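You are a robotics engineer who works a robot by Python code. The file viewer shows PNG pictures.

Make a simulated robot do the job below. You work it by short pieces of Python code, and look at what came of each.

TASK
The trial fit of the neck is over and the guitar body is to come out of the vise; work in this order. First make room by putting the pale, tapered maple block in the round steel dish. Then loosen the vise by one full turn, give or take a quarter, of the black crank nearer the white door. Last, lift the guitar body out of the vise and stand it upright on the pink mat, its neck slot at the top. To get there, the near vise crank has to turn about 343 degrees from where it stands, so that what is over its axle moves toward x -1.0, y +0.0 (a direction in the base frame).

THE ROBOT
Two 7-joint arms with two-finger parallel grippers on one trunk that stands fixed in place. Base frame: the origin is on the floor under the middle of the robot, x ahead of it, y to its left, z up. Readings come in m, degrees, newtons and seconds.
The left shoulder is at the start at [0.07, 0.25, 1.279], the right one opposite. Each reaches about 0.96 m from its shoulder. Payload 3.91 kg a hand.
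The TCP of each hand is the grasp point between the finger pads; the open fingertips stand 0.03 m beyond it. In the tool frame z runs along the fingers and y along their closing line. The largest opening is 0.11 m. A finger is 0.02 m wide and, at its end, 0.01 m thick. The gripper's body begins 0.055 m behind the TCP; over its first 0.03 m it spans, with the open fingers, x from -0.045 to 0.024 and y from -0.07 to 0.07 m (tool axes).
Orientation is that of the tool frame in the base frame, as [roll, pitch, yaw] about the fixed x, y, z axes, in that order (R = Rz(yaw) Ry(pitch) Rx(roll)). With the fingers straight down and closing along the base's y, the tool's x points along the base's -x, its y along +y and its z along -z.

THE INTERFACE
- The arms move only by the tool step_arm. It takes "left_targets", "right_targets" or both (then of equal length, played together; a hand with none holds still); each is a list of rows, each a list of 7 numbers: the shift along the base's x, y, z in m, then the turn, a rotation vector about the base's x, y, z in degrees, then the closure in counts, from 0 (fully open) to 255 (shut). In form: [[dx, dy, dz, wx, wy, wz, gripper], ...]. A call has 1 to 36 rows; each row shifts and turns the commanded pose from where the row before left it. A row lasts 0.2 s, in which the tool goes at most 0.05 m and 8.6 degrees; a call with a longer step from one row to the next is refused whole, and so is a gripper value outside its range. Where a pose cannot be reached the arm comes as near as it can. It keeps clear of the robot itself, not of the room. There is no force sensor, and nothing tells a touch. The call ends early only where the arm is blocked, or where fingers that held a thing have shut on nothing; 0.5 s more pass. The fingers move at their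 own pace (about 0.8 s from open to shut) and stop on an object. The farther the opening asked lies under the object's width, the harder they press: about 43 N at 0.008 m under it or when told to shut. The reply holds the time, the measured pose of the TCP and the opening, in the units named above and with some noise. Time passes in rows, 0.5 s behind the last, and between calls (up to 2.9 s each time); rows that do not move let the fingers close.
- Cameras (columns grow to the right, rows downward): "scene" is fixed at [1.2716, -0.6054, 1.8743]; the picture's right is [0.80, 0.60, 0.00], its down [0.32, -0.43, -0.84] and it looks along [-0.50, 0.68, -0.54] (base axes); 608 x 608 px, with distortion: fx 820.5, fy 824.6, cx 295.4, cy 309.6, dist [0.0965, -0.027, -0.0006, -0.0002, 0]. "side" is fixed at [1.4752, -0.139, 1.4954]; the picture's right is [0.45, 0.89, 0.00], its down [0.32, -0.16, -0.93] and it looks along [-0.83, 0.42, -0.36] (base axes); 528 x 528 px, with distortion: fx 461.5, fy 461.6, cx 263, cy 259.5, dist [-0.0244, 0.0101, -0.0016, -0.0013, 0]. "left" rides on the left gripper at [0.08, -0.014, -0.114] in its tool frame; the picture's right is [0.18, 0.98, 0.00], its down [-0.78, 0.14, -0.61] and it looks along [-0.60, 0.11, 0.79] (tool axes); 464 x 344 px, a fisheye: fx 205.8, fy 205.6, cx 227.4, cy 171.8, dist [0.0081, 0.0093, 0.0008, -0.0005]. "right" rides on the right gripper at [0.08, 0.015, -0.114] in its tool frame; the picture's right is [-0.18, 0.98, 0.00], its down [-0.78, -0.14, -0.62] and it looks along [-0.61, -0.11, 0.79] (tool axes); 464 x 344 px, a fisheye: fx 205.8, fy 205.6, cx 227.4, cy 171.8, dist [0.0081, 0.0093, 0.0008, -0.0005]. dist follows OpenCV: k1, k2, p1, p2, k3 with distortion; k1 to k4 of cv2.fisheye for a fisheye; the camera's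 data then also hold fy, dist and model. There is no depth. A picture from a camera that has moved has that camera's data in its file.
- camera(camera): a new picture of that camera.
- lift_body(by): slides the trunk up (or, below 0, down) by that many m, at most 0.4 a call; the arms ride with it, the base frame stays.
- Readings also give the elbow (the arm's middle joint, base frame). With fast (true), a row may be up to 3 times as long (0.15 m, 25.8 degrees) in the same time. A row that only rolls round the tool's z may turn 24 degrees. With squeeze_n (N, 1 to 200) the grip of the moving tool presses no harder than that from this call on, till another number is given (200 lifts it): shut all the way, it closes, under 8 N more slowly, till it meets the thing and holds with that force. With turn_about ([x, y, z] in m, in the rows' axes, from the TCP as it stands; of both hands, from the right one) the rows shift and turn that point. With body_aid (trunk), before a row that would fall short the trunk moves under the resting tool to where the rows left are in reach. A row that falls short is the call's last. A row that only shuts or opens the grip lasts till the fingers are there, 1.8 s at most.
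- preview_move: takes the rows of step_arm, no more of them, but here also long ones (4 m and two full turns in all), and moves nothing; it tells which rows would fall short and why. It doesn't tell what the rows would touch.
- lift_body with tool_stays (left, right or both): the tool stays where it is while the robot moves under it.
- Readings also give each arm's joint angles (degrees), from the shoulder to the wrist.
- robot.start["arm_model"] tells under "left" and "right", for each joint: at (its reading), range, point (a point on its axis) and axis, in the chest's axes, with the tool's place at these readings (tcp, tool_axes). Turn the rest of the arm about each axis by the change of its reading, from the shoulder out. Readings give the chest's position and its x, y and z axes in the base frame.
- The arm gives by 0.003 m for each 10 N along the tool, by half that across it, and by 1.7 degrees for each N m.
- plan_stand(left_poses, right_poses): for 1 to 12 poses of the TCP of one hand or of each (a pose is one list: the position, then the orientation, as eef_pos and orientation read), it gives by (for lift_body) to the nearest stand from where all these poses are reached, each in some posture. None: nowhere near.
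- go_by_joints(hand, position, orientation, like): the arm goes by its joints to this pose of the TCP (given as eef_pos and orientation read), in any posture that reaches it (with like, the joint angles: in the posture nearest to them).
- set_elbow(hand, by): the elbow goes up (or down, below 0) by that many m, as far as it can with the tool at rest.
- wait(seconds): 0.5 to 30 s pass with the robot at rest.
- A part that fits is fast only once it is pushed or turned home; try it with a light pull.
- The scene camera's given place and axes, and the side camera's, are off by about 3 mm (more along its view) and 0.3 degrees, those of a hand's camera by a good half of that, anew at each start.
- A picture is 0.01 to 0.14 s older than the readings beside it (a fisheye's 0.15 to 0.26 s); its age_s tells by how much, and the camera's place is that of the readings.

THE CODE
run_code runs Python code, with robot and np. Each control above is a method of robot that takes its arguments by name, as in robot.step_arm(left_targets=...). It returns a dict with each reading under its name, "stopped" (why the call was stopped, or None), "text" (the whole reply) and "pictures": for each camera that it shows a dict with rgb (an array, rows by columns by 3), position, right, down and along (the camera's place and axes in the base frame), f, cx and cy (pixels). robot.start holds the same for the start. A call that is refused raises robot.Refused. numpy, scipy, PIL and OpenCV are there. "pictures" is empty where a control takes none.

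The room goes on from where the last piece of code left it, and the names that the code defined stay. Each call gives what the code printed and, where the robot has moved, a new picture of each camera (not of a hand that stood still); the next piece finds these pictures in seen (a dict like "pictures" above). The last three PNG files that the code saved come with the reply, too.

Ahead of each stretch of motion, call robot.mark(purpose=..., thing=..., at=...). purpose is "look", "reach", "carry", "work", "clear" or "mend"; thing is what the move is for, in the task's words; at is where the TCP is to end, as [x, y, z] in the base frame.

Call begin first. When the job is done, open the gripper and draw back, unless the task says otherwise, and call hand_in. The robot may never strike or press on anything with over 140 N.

Request:
begin()

```text
The code runs in /workdir/runs/start0.
t: 0.0
left_eef_pos: [0.3248, 0.4415, 1.3464]
left_orientation: [180.0, 0.0, 180.0]
left_grip_width: 0.1096
left_joint angles: [27.8, 119.0, 1.0, 122.3, 128.8, -100.1, 28.9]
left_elbow: [-0.0009, 0.5991, 1.4595]
right_eef_pos: [0.4223, 0.0372, 1.351]
right_orientation: [-180.0, 0.0, -179.9]
right_grip_width: 0.11
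right_joint angles: [103.1, 9.2, -62.8, 101.1, -70.0, 115.1, -80.5]
right_elbow: [0.4529, -0.2952, 1.382]
trunk travel left (down, up): [-0.714, 0.226]
chest position: [0.0023, 0.0014, 1.2791]
chest axes: [[1.0, 0.0004, -0.0027], [-0.0004, 1.0, -0.0017], [0.0027, 0.0017, 1.0]]
at 0 s; pictures: scene, right, left, side
```

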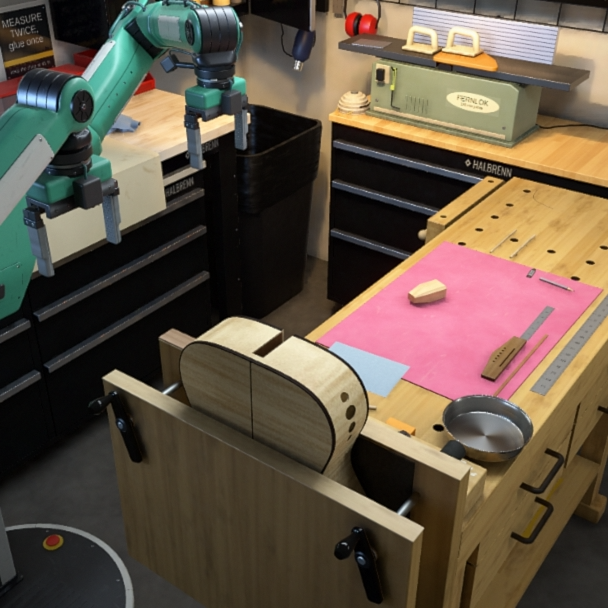

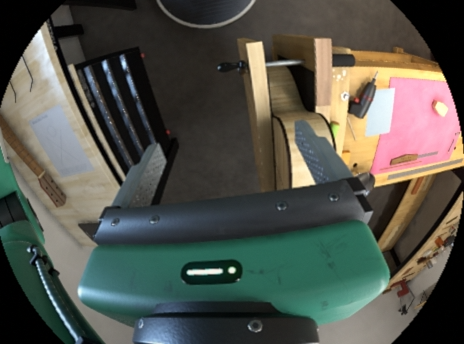

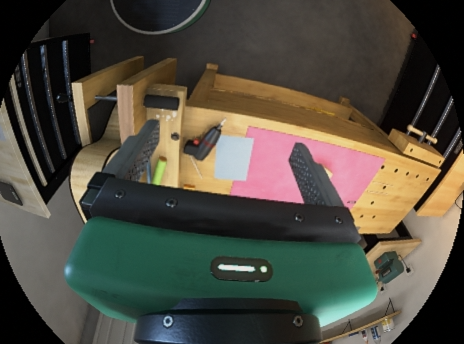

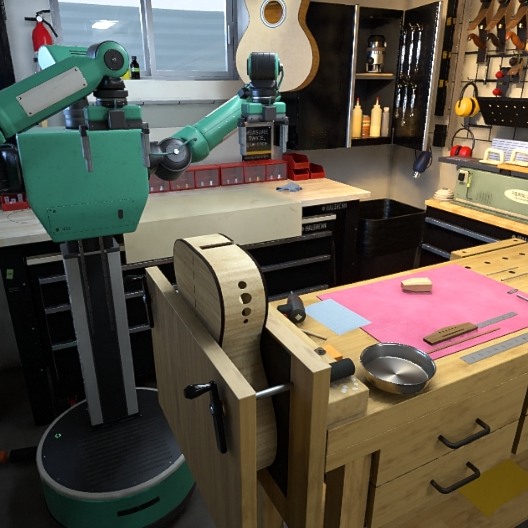

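```python
import cv2, json
from PIL import Image
S=robot.start
print(S.keys())
print(S['text'])
for k,p in S['pictures'].items():
    print(k,{a:(b if a!='rgb' else b.shape) for a,b in p.items()})
print(json.dumps(S['arm_model'],default=lambda o:o.tolist() if hasattr(o,'tolist') else str(o)))
def save(p,name,box=None,s=2):
    im=p['rgb'] if isinstance(p,dict) else p
    if box: im=im[box[1]:box[3],box[0]:box[2]]
    im=cv2.resize(im,None,fx=s,fy=s,interpolation=cv2.INTER_CUBIC)
    Image.fromarray(im).save(name)
P0=S['pictures']
save(P0['scene'],'scene.png',s=2); save(P0['side'],'side.png',s=2); save(P0['right'],'right.png',s=3)
```

```text
dict_keys(['stopped', 'text', 't', 'left_eef_pos', 'left_orientation', 'left_grip_width', 'left_joint angles', 'left_elbow', 'right_eef_pos', 'right_orientation', 'right_grip_width', 'right_joint angles', 'right_elbow', 'trunk travel left (down, up)', 'chest position', 'chest axes', 'pictures', 'arm_model'])
t: 0.0
left_eef_pos: [0.3248, 0.4415, 1.3464]
left_orientation: [180.0, 0.0, 180.0]
left_grip_width: 0.1096
left_joint angles: [27.8, 119.0, 1.0, 122.3, 128.8, -100.1, 28.9]
left_elbow: [-0.0009, 0.5991, 1.4595]
right_eef_pos: [0.4223, 0.0372, 1.351]
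right_orientation: [-180.0, 0.0, -179.9]
right_grip_width: 0.11
right_joint angles: [103.1, 9.2, -62.8, 101.1, -70.0, 115.1, -80.5]
right_elbow: [0.4529, -0.2952, 1.382]
trunk travel left (down, up): [-0.714, 0.226]
chest position: [0.0023, 0.0014, 1.2791]
chest axes: [[1.0, 0.0004, -0.0027], [-0.0004, 1.0, -0.0017], [0.0027, 0.0017, 1.0]]
scene {'position': array([ 1.2716, -0.6054,  1.8743]), 'right': array([0.8023, 0.5969, 0.    ]), 'down': array([ 0.3194, -0.4293, -0.8448]), 'along': array([-0.5042,  0.6778, -0.5351]), 'f': 820.5, 'cx': 295.4, 'cy': 309.6, 'fy': 824.6, 'dist': array([ 0.0965, -0.027 , -0.0006, -0.0002,  0.    ]), 'model': 'radial', 'age_s': 0.104, 'rgb': (608, 608, 3)}
right {'position': array([0.3432, 0.051 , 1.4632]), 'right': array([ 1.791e-01,  9.839e-01, -3.000e-04]), 'down': array([ 0.7762, -0.1411,  0.6145]), 'along': array([ 0.6045, -0.1102, -0.7889]), 'f': 205.8, 'cx': 227.4, 'cy': 171.8, 'fy': 205.6, 'dist': array([ 0.0081,  0.0093,  0.0008, -0.0005]), 'model': 'fisheye', 'age_s': 0.198, 'rgb': (344, 464, 3)}
left {'position': array([0.2463, 0.427 , 1.4592]), 'right': array([-1.794e-01,  9.838e-01, -6.000e-04]), 'down': array([0.7752, 0.1417, 0.6157]), 'along': array([ 0.6058,  0.11  , -0.788 ]), 'f': 205.8, 'cx': 227.4, 'cy': 171.8, 'fy': 205.6, 'dist': array([ 0.0081,  0.0093,  0.0008, -0.0005]), 'model': 'fisheye', 'age_s': 0.192, 'rgb': (344, 464, 3)}
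side {'position': array([ 1.4752, -0.139 ,  1.4954]), 'right': array([0.4536, 0.8912, 0.    ]), 'down': array([ 0.3174, -0.1615, -0.9344]), 'along': array([-0.8328,  0.4239, -0.3561]), 'f': 461.5, 'cx': 263.0, 'cy': 259.5, 'fy': 461.6, 'dist': array([-0.0244,  0.0101, -0.0016, -0.0013,  0.    ]), 'model': 'radial', 'age_s': 0.119, 'rgb': (528, 528, 3)}
{"left": {"at": [27.84, 118.96, 1.02, 122.33, 128.83, -100.15, 28.86], "range": [[-66.0, 170.0], [-23.0, 147.0], [-147.0, 147.0], [2.0, 144.0], [-164.0, 164.0], [-115.0, 115.0], [-172.0, 172.0]], "point": [[0.0666, 0.1722, 0.0008], [0.0666, 0.2478, 0.0009], [0.0393, 0.3528, 0.0524], [-0.0068, 0.5974, 0.1822], [0.1007, 0.5557, 0.2158], [0.3174, 0.4361, 0.2608], [0.3177, 0.4363, 0.2058]], "axis": [[0.0, -1.0, -0.0017], [0.883, -0.0008, 0.4694], [0.2273, -0.8743, -0.429], [0.4264, 0.4853, -0.7633], [-0.8614, 0.4755, -0.1788], [-0.4825, -0.8759, -0.005], [-0.0048, -0.0031, 1.0]], "slides": [false, false, false, false, false, false, false], "tcp": [0.3183, 0.4367, 0.0708], "tool_axes": [[-1.0, -0.0002, -0.0048], [-0.0002, 1.0, 0.0031], [0.0048, 0.0031, -1.0]]}, "right": {"at": [103.13, 9.21, -62.8, 101.06, -69.96, 115.14, -80.51], "range": [[-66.0, 170.0], [-23.0, 147.0], [-147.0, 147.0], [2.0, 144.0], [-164.0, 164.0], [-115.0, 115.0], [-172.0, 172.0]], "point": [[0.0666, -0.1766, 0.0002], [0.0666, -0.2522, 0.0001], [0.1819, -0.2714, 0.0273], [0.4516, -0.2988, 0.1003], [0.4526, -0.193, 0.1571], [0.4145, 0.0314, 0.2644], [0.4147, 0.0315, 0.2094]], "axis": [[0.0, -1.0, -0.0017], [0.2298, 0.0016, -0.9732], [0.9607, -0.1604, 0.2265], [-0.2755, -0.4526, 0.8481], [-0.1515, 0.8916, 0.4267], [-0.9862, -0.1654, -0.0046], [0.0043, 0.0027, -1.0]], "slides": [false, false, false, false, false, false, false], "tcp": [0.4153, 0.0319, 0.0744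], "tool_axes": [[-1.0, -0.0006, -0.0043], [-0.0006, 1.0, 0.0027], [0.0043, 0.0027, -1.0]]}}
at 0 s; pictures: scene.png, side.png, right.png
```

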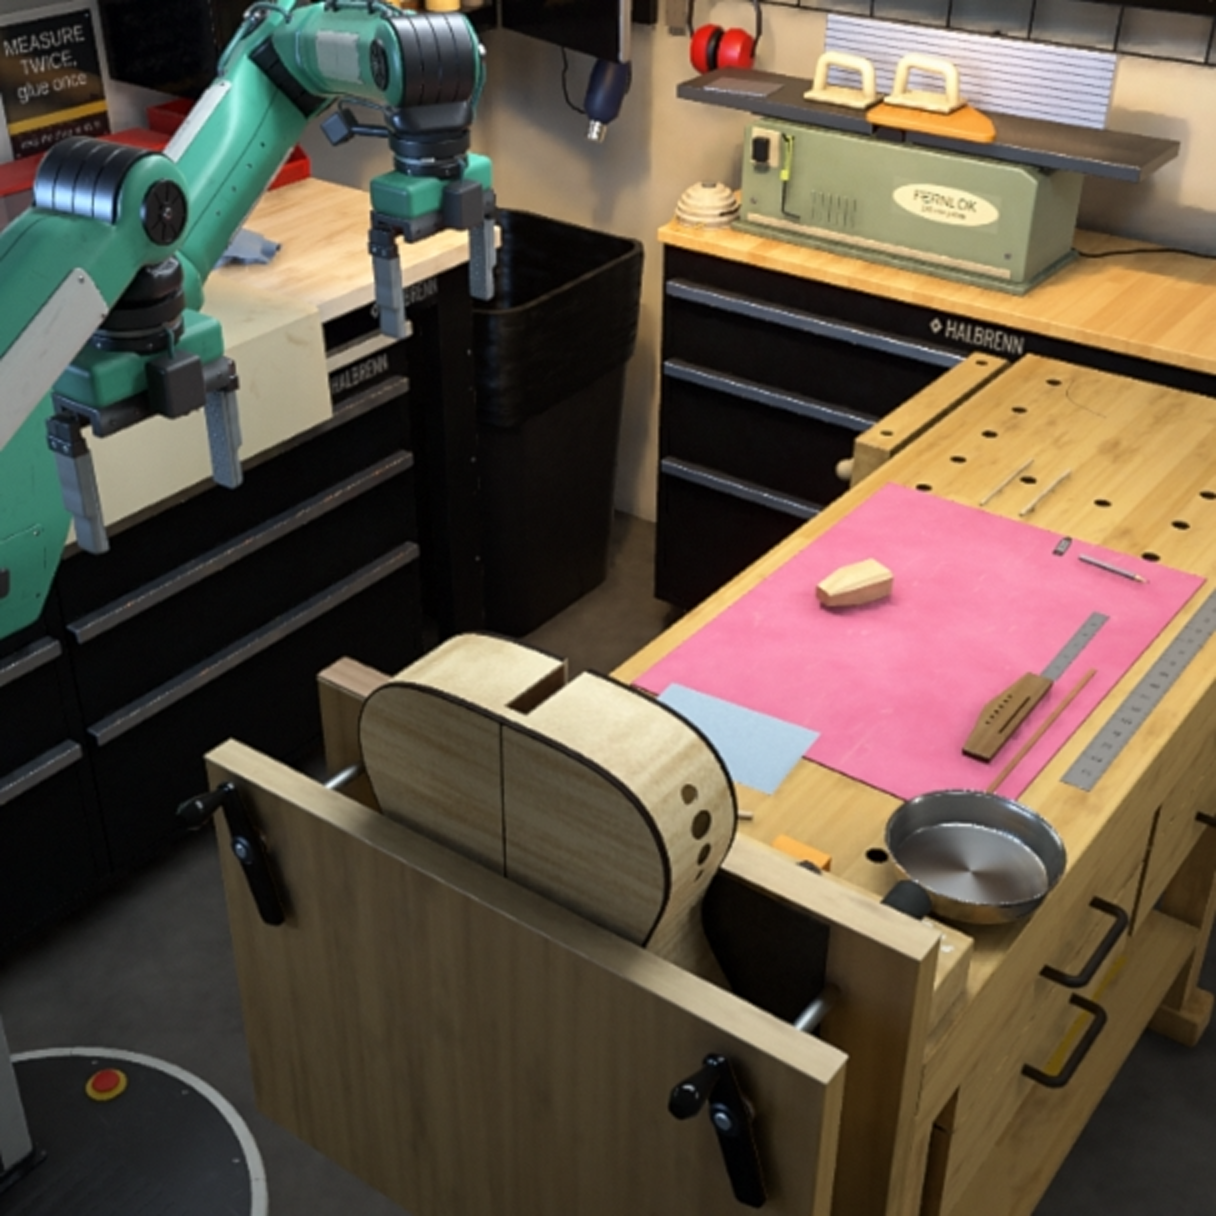

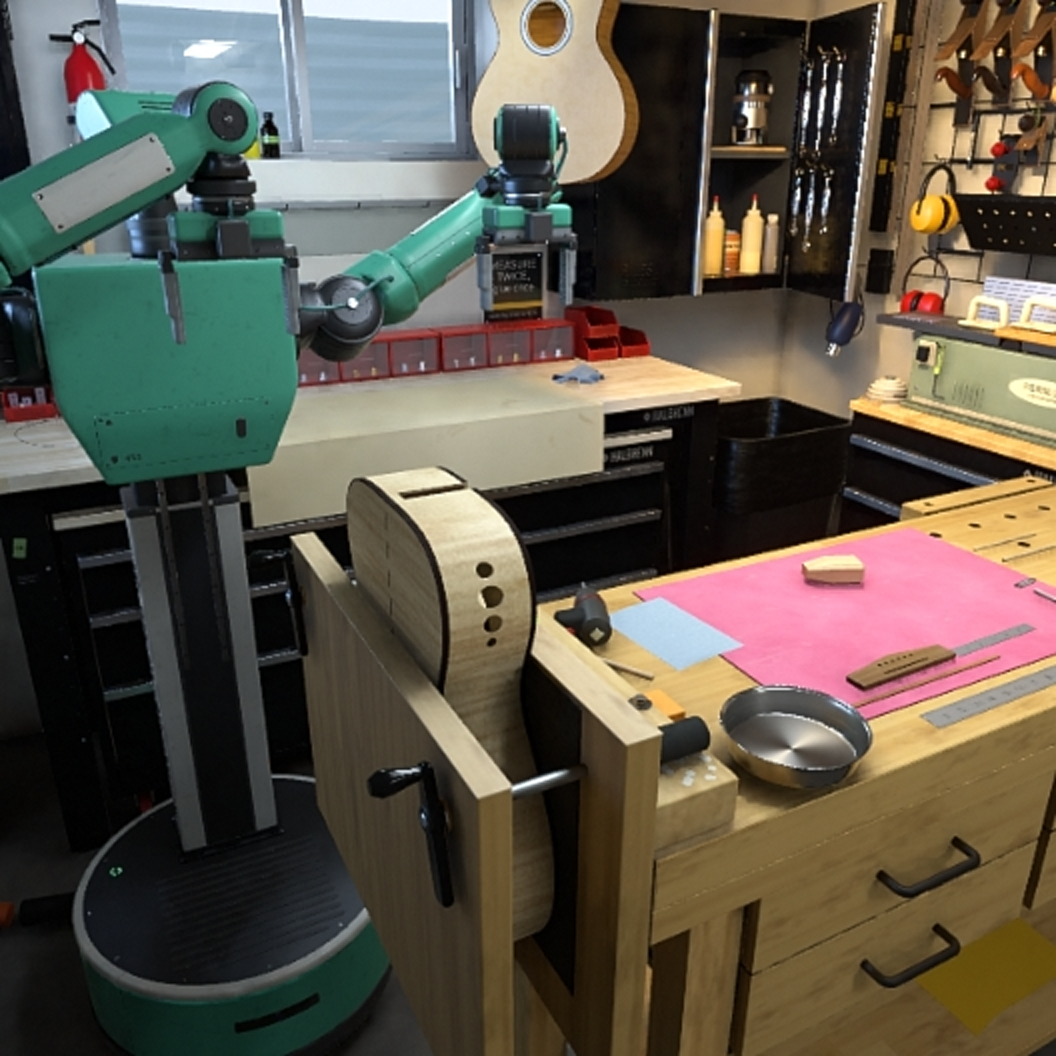

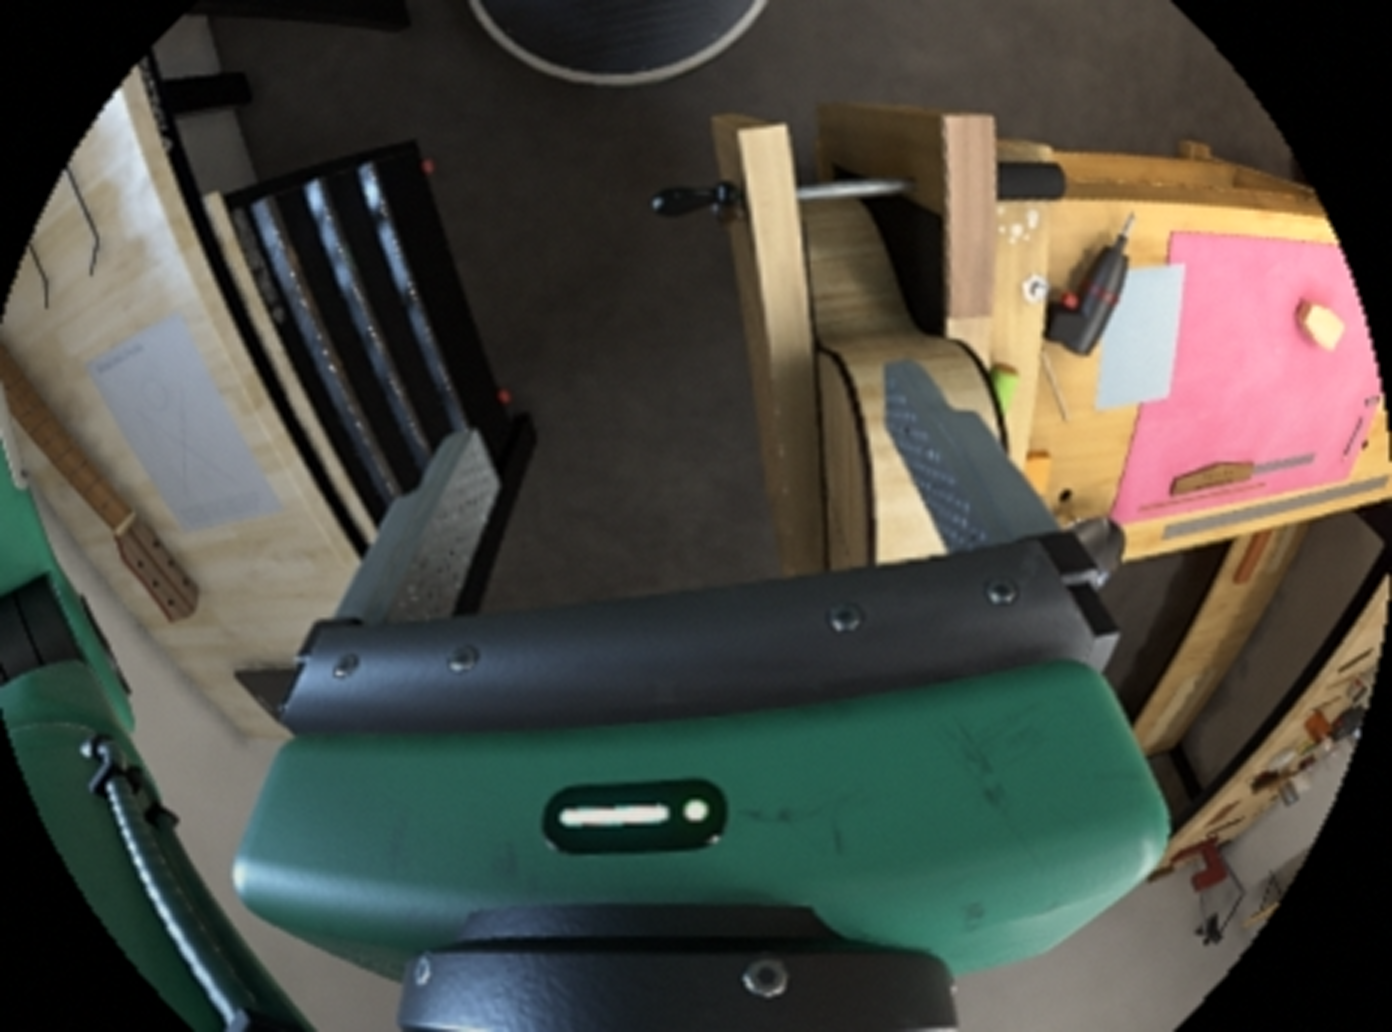

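```python
from scipy.spatial.transform import Rotation as Rot
from scipy.optimize import least_squares
def Kof(p): return np.array([[p['f'],0,p['cx']],[0,p['fy'],p['cy']],[0,0,1.]])
def Rof(p): return np.array([p['right'],p['down'],p['along']])
def ray(p,uv):
    a=np.array(uv,float).reshape(1,1,2)
    if p['model']=='fisheye': n=cv2.fisheye.undistortPoints(a,Kof(p),np.array(p['dist'],float))
    else: n=cv2.undistortPoints(a,Kof(p),np.array(p['dist'],float))
    d=Rof(p).T@np.array([n[0,0,0],n[0,0,1],1.]); return np.array(p['position']),d/np.linalg.norm(d)
def proj(p,X):
    X=np.atleast_2d(np.array(X,float)); c=(X-p['position'])@Rof(p).T
    if p['model']=='fisheye':
        r=np.hypot(c[:,0],c[:,1]); th=np.arctan2(r,c[:,2]); k=p['dist']
        td=th*(1+k[0]*th**2+k[1]*th**4+k[2]*th**6+k[3]*th**8)
        s=td/np.maximum(r,1e-9); uv=np.c_[p['f']*c[:,0]*s+p['cx'],p['fy']*c[:,1]*s+p['cy']]
    else:
        uv=cv2.projectPoints(c.reshape(-1,1,3),np.zeros(3),np.zeros(3),Kof(p),np.array(p['dist'],float))[0].reshape(-1,2)
    return uv if len(uv)>1 else uv[0]
def tri(*obs):
    A=np.zeros((3,3));b=np.zeros(3)
    for p,uv in obs:
        o,d=ray(p,uv);M=np.eye(3)-np.outer(d,d);A+=M;b+=M@o
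    X=np.linalg.solve(A,b)
    return X.round(4),[np.round(proj(p,X)-uv,1).tolist() for p,uv in obs]
def onplane(p,uv,val,ax=2):
    o,d=ray(p,uv); return (o+d*(val-o[ax])/d[ax]).round(4)
def zoom(p,box,s=8,gamma=1.0,pts=None,step=10):
    im=p['rgb'][box[1]:box[3],box[0]:box[2]].astype(np.float32)/255
    im=cv2.resize(im,None,fx=s,fy=s,interpolation=cv2.INTER_CUBIC)
    im=(np.clip(im,0,1)**gamma*255).astype(np.uint8).copy()
    for u in range((box[0]//step+1)*step,box[2],step):
        x=int((u-box[0]+.5)*s); cv2.line(im,(x,0),(x,8),(0,255,255),1); cv2.putText(im,str(u),(x-12,20),0,0.38,(0,255,255),1)
        for v in range((box[1]//step+1)*step,box[3],step):
            y=int((v-box[1]+.5)*s); cv2.circle(im,(x,y),1,(0,255,255),-1)
    for v in range((box[1]//step+1)*step,box[3],step):
        y=int((v-box[1]+.5)*s); cv2.line(im,(0,y),(8,y),(0,255,255),1); cv2.putText(im,str(v),(10,y+4),0,0.38,(0,255,255),1)
    if pts is not None:
        for uv in np.atleast_2d(proj(p,pts)):
            cv2.circle(im,(int((uv[0]-box[0]+.5)*s),int((uv[1]-box[1]+.5)*s)),2,(255,0,0),-1)
    return im
def put(name,*ims):
    h=max(i.shape[0] for i in ims)
    Image.fromarray(np.hstack([np.pad(i,((0,h-i.shape[0]),(0,4),(0,0))) for i in ims])).save(name)
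def avg(cam,n=6):
    ps=[robot.camera(camera=cam)['pictures'][cam] for _ in range(n)]
    p=dict(ps[-1]); p['rgb']=np.mean([q['rgb'] for q in ps],0).round().astype(np.uint8)
    for k in ('position','right','down','along'): p[k]=np.mean([q[k] for q in ps],0)
    return p
A0={c:avg(c) for c in ('scene','side','left','right')}
put('a.png',zoom(A0['scene'],(395,265,460,320),10),zoom(A0['side'],(390,265,445,305),12))
put('b.png',zoom(A0['scene'],(75,360,175,475),7,0.55),zoom(A0['side'],(110,255,180,340),8,0.55))
put('c.png',zoom(A0['left'],(0,0,464,344),3,0.8,step=40))
```

```text
at 0 s; pictures: a.png, b.png, c.png
```

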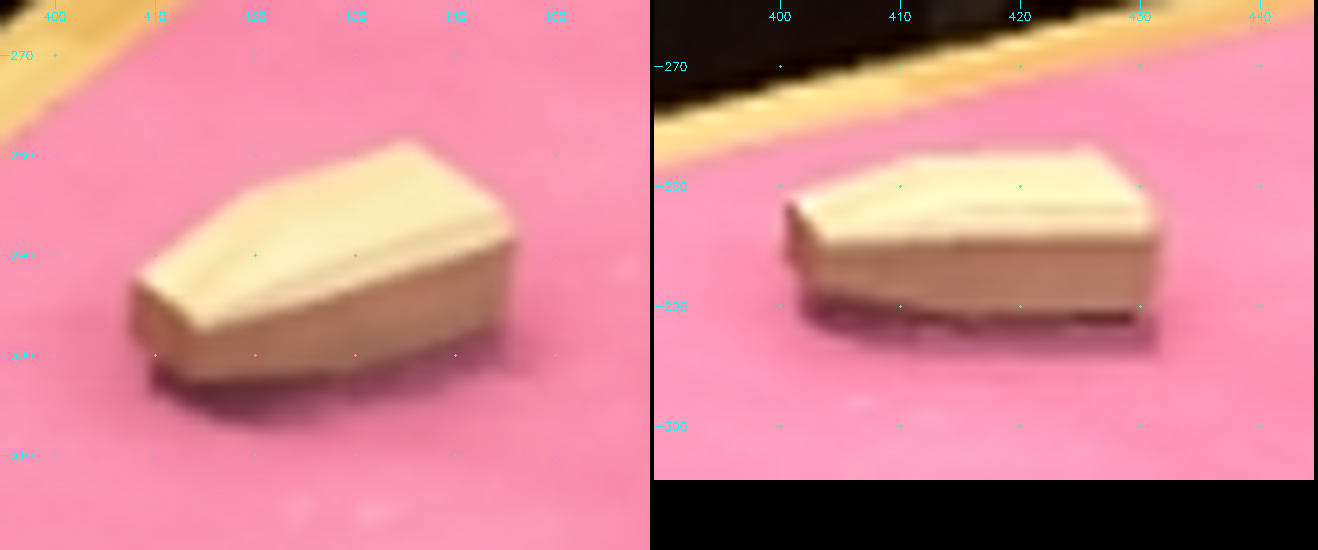

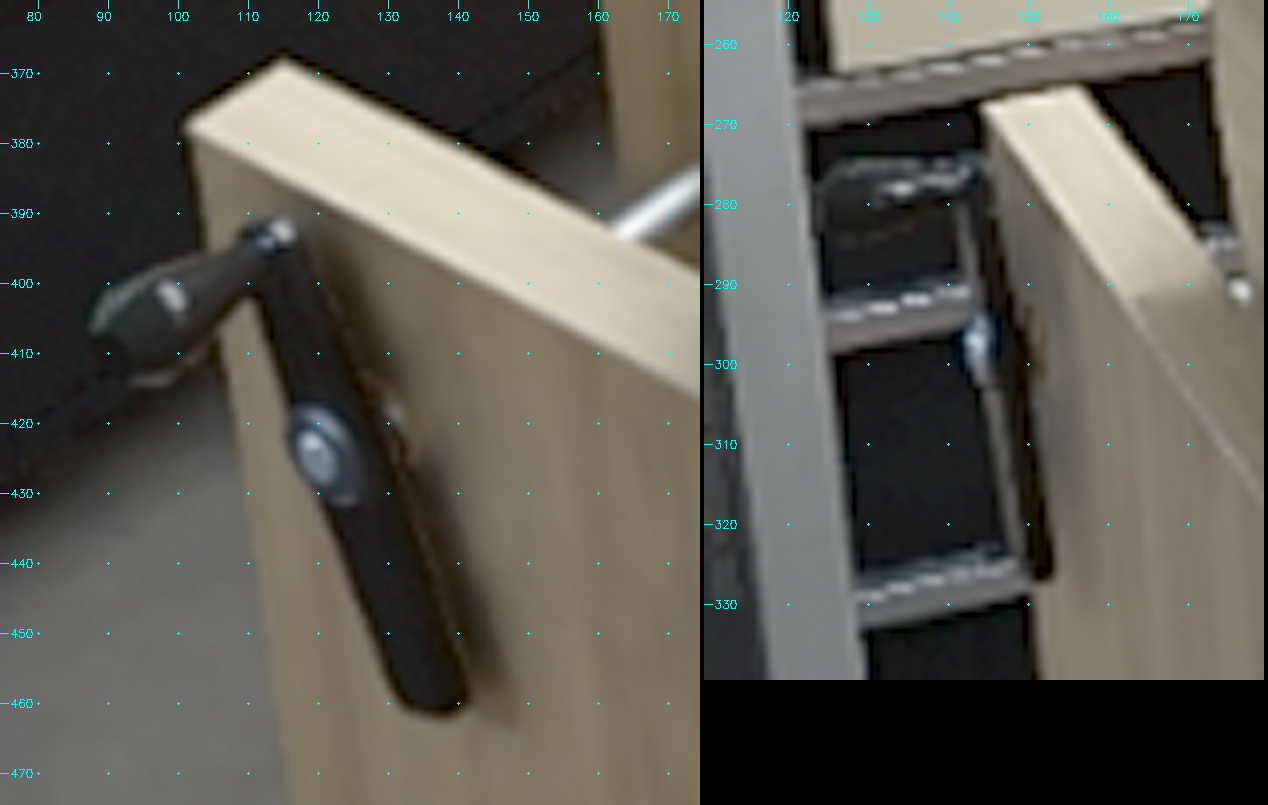

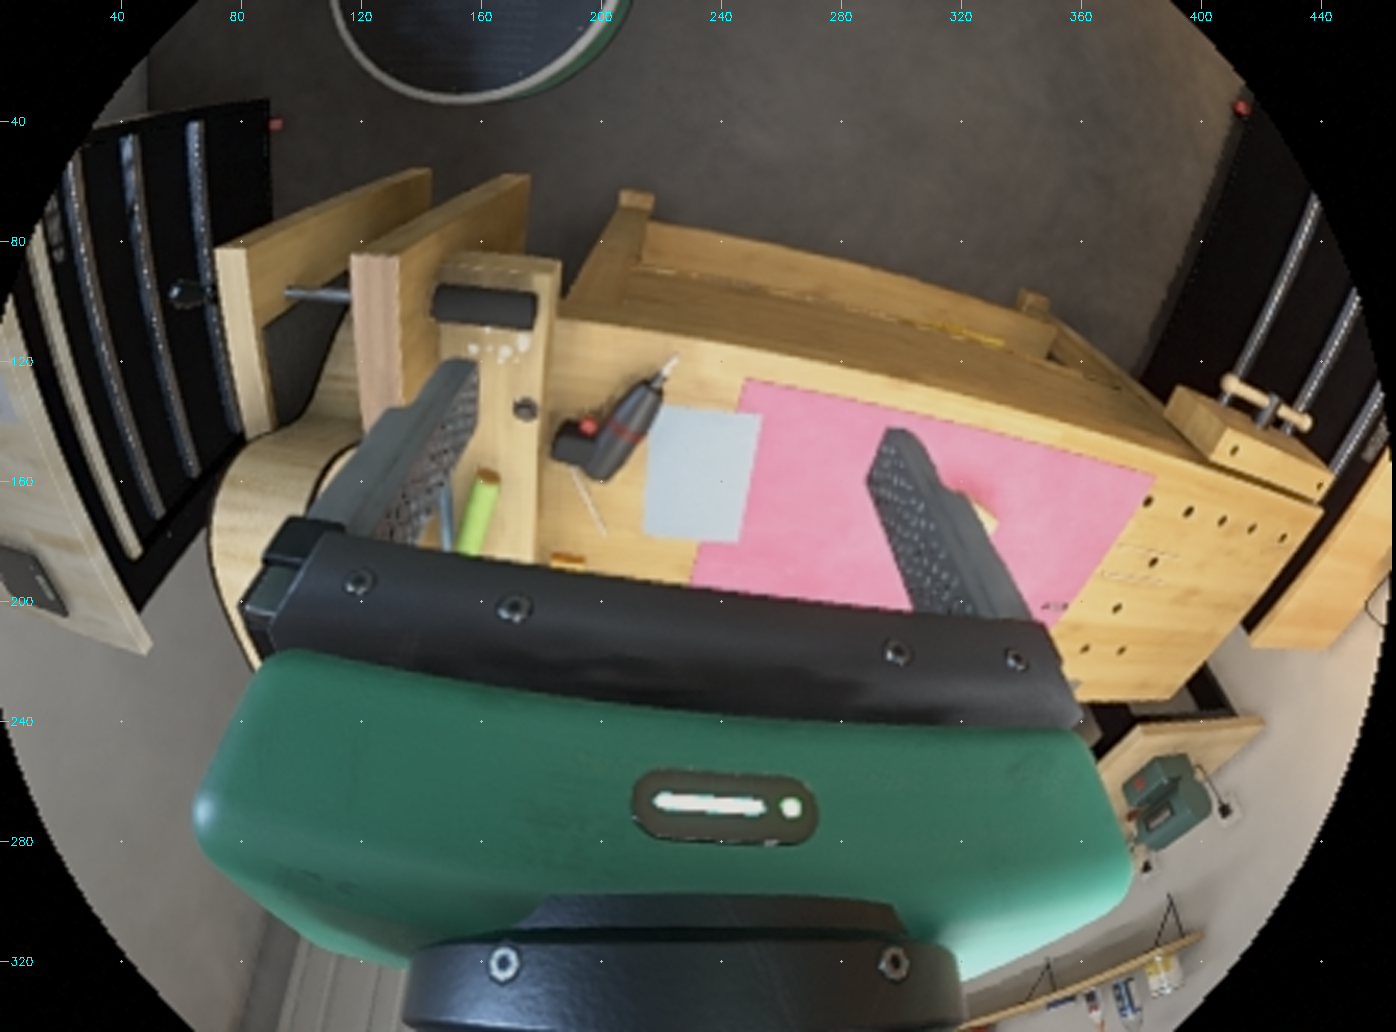

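```python
put('a.png',zoom(A0['right'],(20,0,160,90),6,0.6),zoom(A0['left'],(10,0,110,70),6,0.6))
put('b.png',zoom(A0['left'],(20,220,180,344),5,0.7,step=20),zoom(A0['side'],(0,0,130,220),4,0.6,step=20))
put('c.png',zoom(A0['right'],(205,25,365,135),8,0.7))
for c,uv in [('right',(62,15)),('right',(70,50)),('right',(100,5)),('left',(40,25)),('left',(110,330)),('side',(3,50))]:
    print(c,uv,ray(A0[c],uv)[1].round(2),onplane(A0[c],uv,0))
```

```text
right (62, 15) [-0.3  -0.6  -0.74] [-0.255  -1.1235 -0.    ]
right (70, 50) [-0.15 -0.63 -0.76] [ 0.0508 -1.1513 -0.    ]
right (100, 5) [-0.29 -0.47 -0.84] [-0.158  -0.7677 -0.    ]
left (40, 25) [-0.05 -0.73 -0.68] [ 0.1494 -1.1417  0.    ]
left (110, 330) [ 0.95 -0.32 -0.06] [22.7041 -7.1148  0.    ]
side (3, 50) [-1.   -0.01  0.06] [2.77612e+01 2.06000e-02 0.00000e+00]
at 0 s; pictures: a.png, b.png, c.png
```

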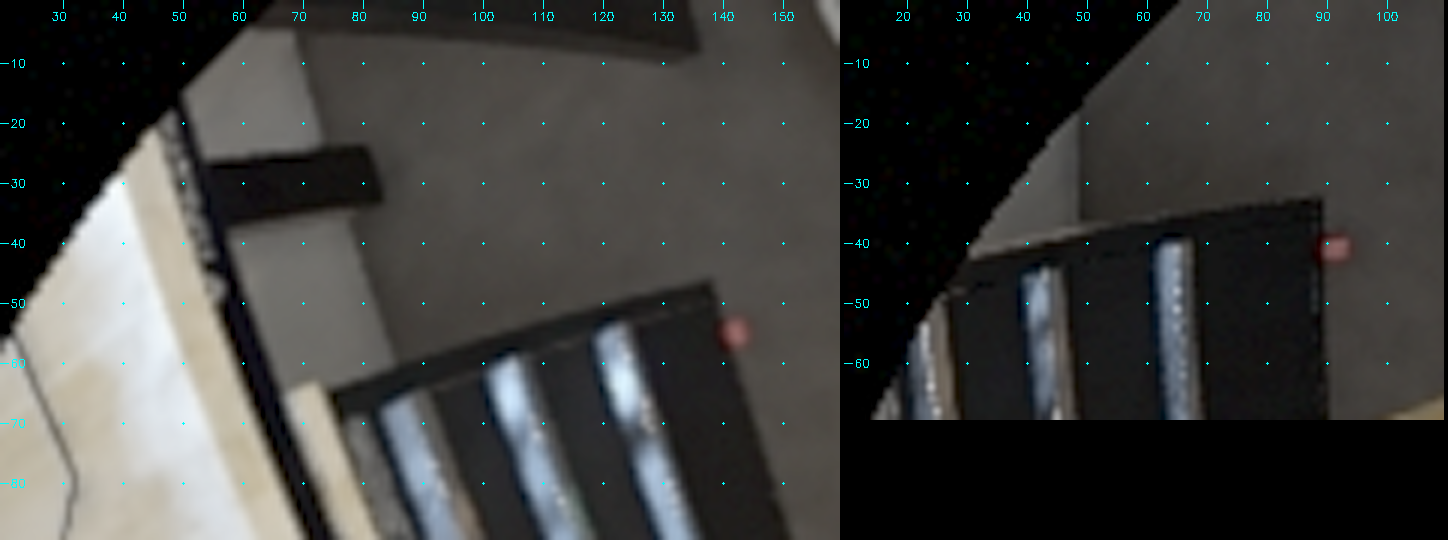

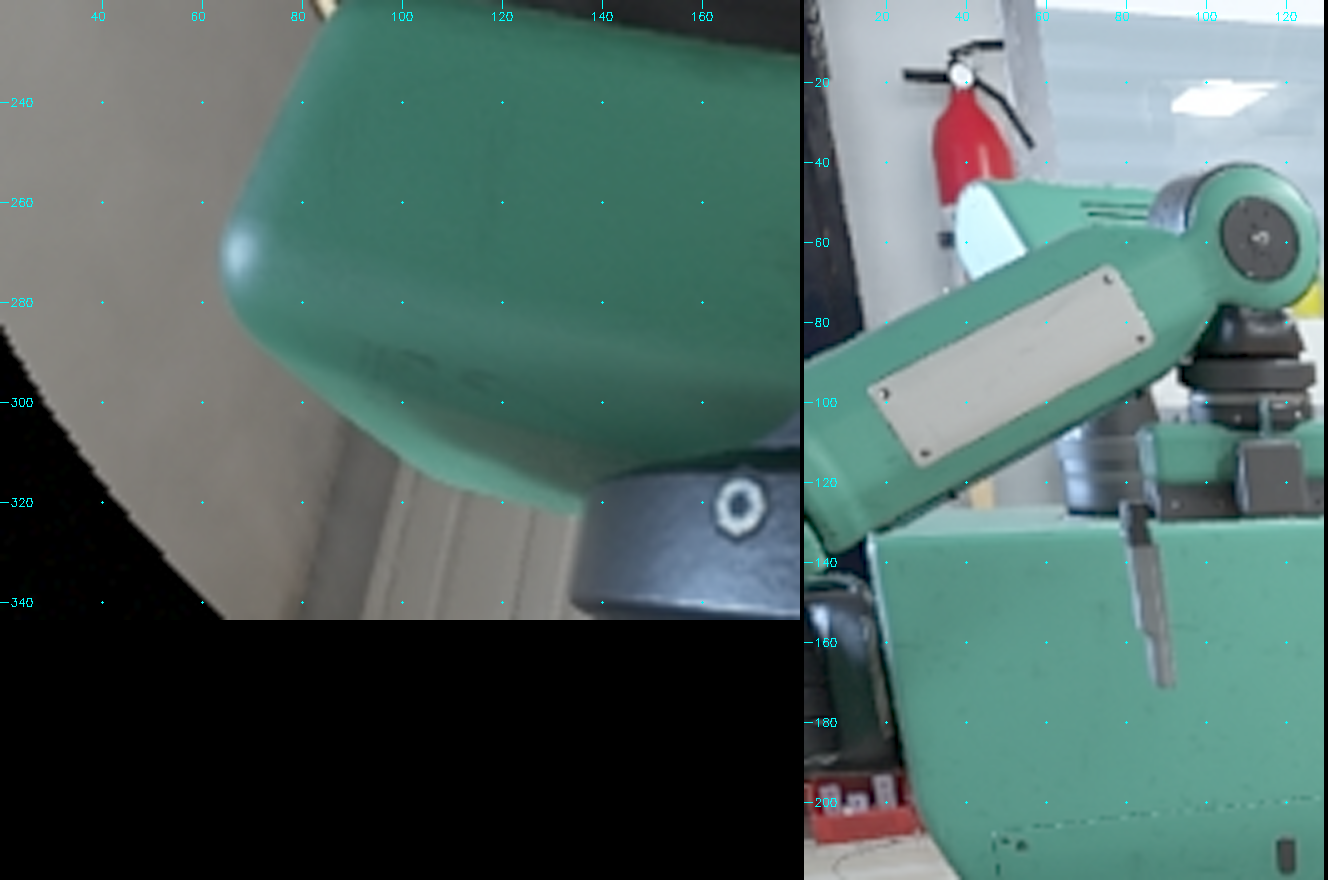

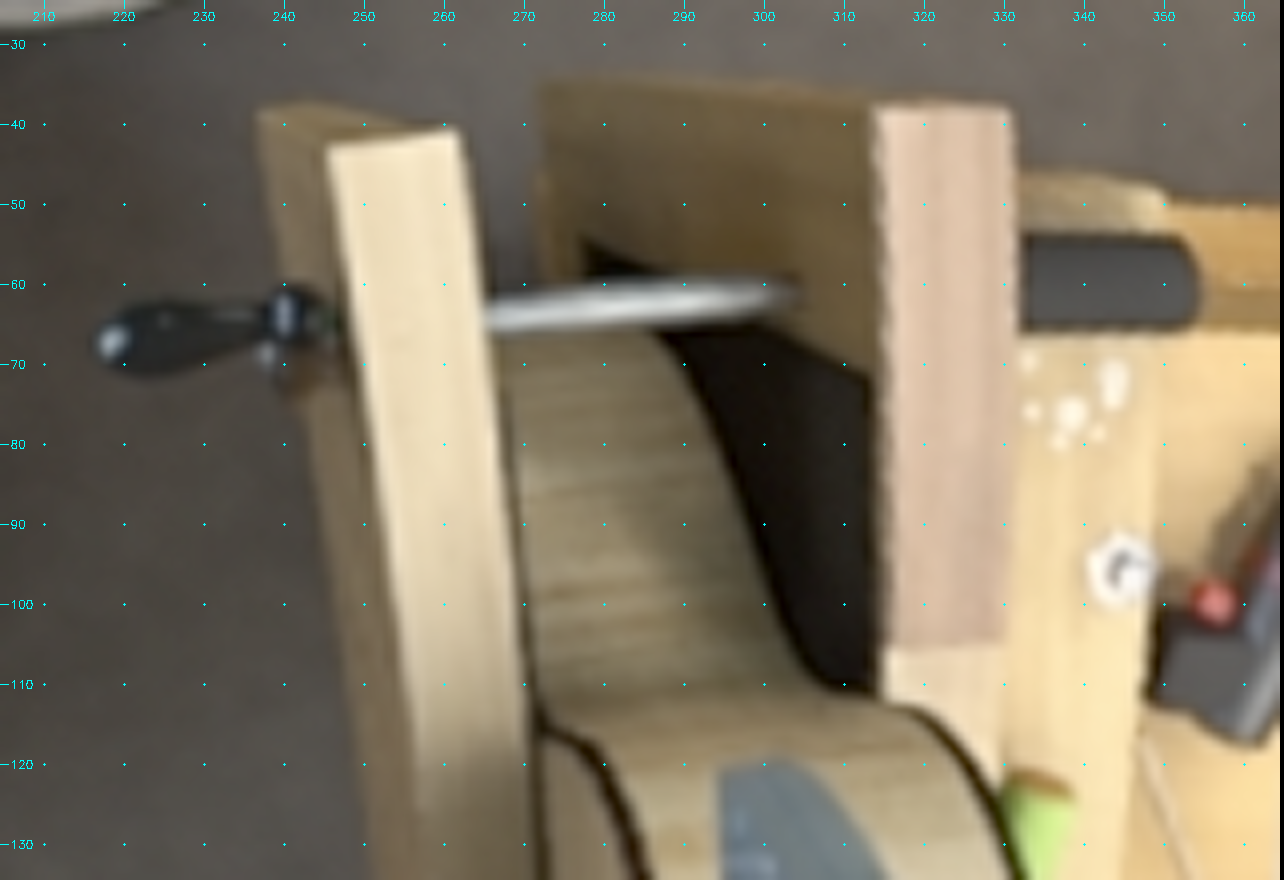

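```python
def view(p,fwd,up=(0,0,1),f=400,size=(900,700),gamma=1):
    z=np.array(fwd,float);z/=np.linalg.norm(z);x=np.cross(z,up);x/=np.linalg.norm(x);y=np.cross(z,x)
    u,v=np.meshgrid(np.arange(size[0])-size[0]/2,np.arange(size[1])-size[1]/2)
    D=(u[...,None]*x+v[...,None]*y+f*z).reshape(-1,3)
    uv=proj(p,p['position']+D).reshape(size[1],size[0],2).astype(np.float32)
    im=cv2.remap(p['rgb'],uv[...,0],uv[...,1],cv2.INTER_CUBIC)
    return ((im/255.)**gamma*255).astype(np.uint8)
put('a.png',view(A0['left'],(1,0,-0.3),f=300,size=(750,600)),view(A0['right'],(1,0,-0.3),f=300,size=(750,600)))
put('b.png',zoom(A0['scene'],(320,490,440,608),6,0.55),zoom(A0['side'],(170,365,300,470),6,0.55))
sc,sd,L0,R0=A0['scene'],A0['side'],A0['left'],A0['right']
print('jaw near outer top',tri((sc,(101,377.5)),(sd,(144.3,267.5)),(R0,(245.3,43)),(L0,(72,82.5))))
print('jaw near inner top',tri((sc,(115,368)),(sd,(156.5,265.3)),(R0,(262,41)),(L0,(82,82.5))))
print('hub near',tri((sc,(120,424.5)),(sd,(143.5,298))))
print('knob near',tri((sc,(96,405.5)),(sd,(130,279.5)),(R0,(223,67))))
```

```text
jaw near outer top (array([0.3642, 0.0826, 1.0536]), [[2.2, -2.1], [-1.4, 1.5], [0.9, -0.0], [-0.8, -0.6]])
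jaw near inner top (array([0.3641, 0.114 , 1.0541]), [[2.5, -2.1], [-1.5, 1.4], [0.8, -0.1], [-0.8, -0.6]])
hub near (array([0.4166, 0.0636, 0.9941]), [[0.9, -2.8], [-1.0, 1.5]])
knob near (array([0.4047, 0.034 , 1.0462]), [[2.0, -2.3], [-2.8, 1.3], [1.5, -0.5]])
at 0 s; pictures: a.png, b.png
```

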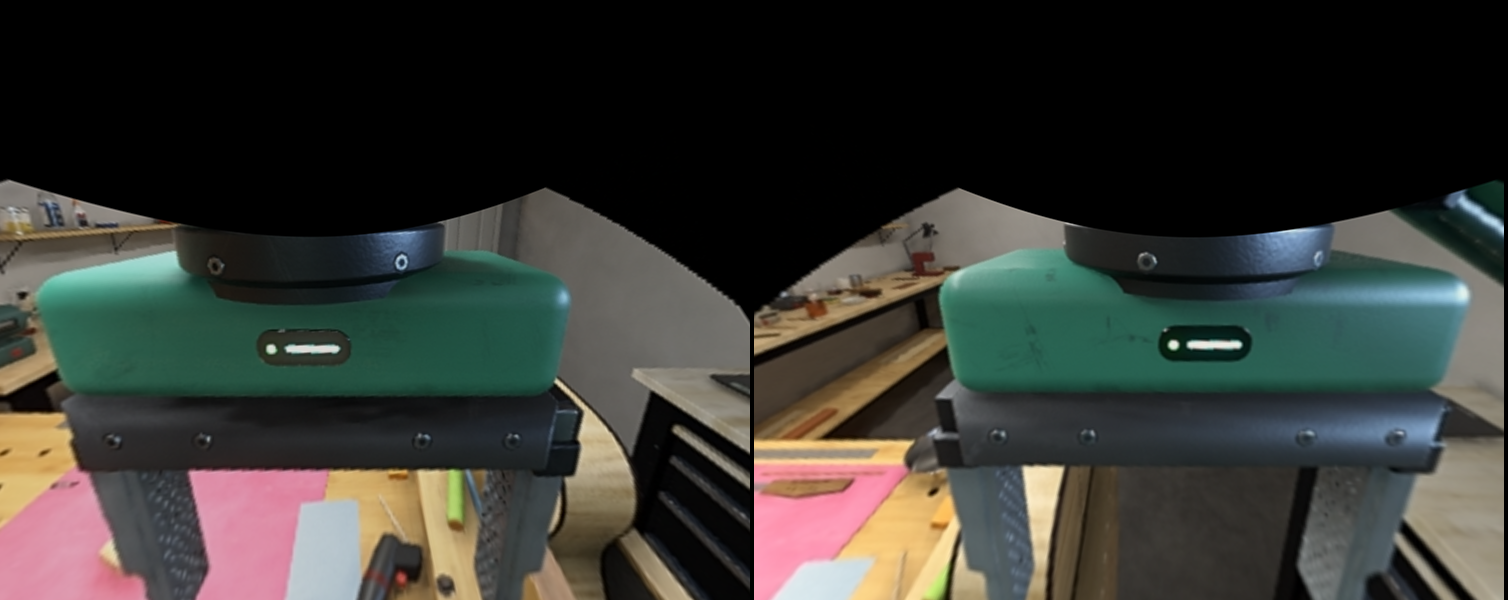

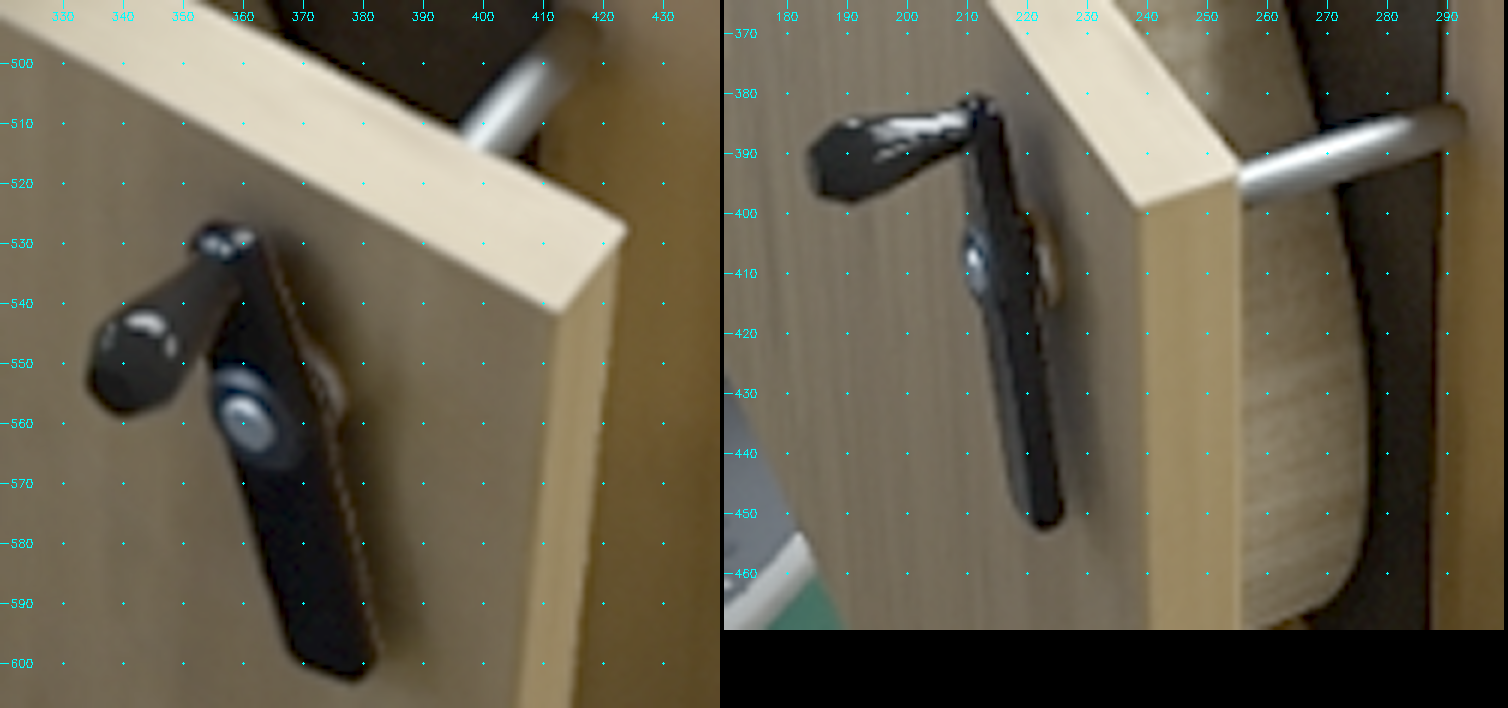

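```python
put('a.png',zoom(sc,(150,305,385,490),6,0.7))
put('b.png',zoom(sd,(160,220,290,370),7,0.7),zoom(sd,(230,360,380,528),5,0.5))
put('c.png',zoom(R0,(240,100,400,210),6,0.7),zoom(L0,(50,70,150,230),6,0.7))
```

```text
at 0 s; pictures: a.png, b.png, c.png
```

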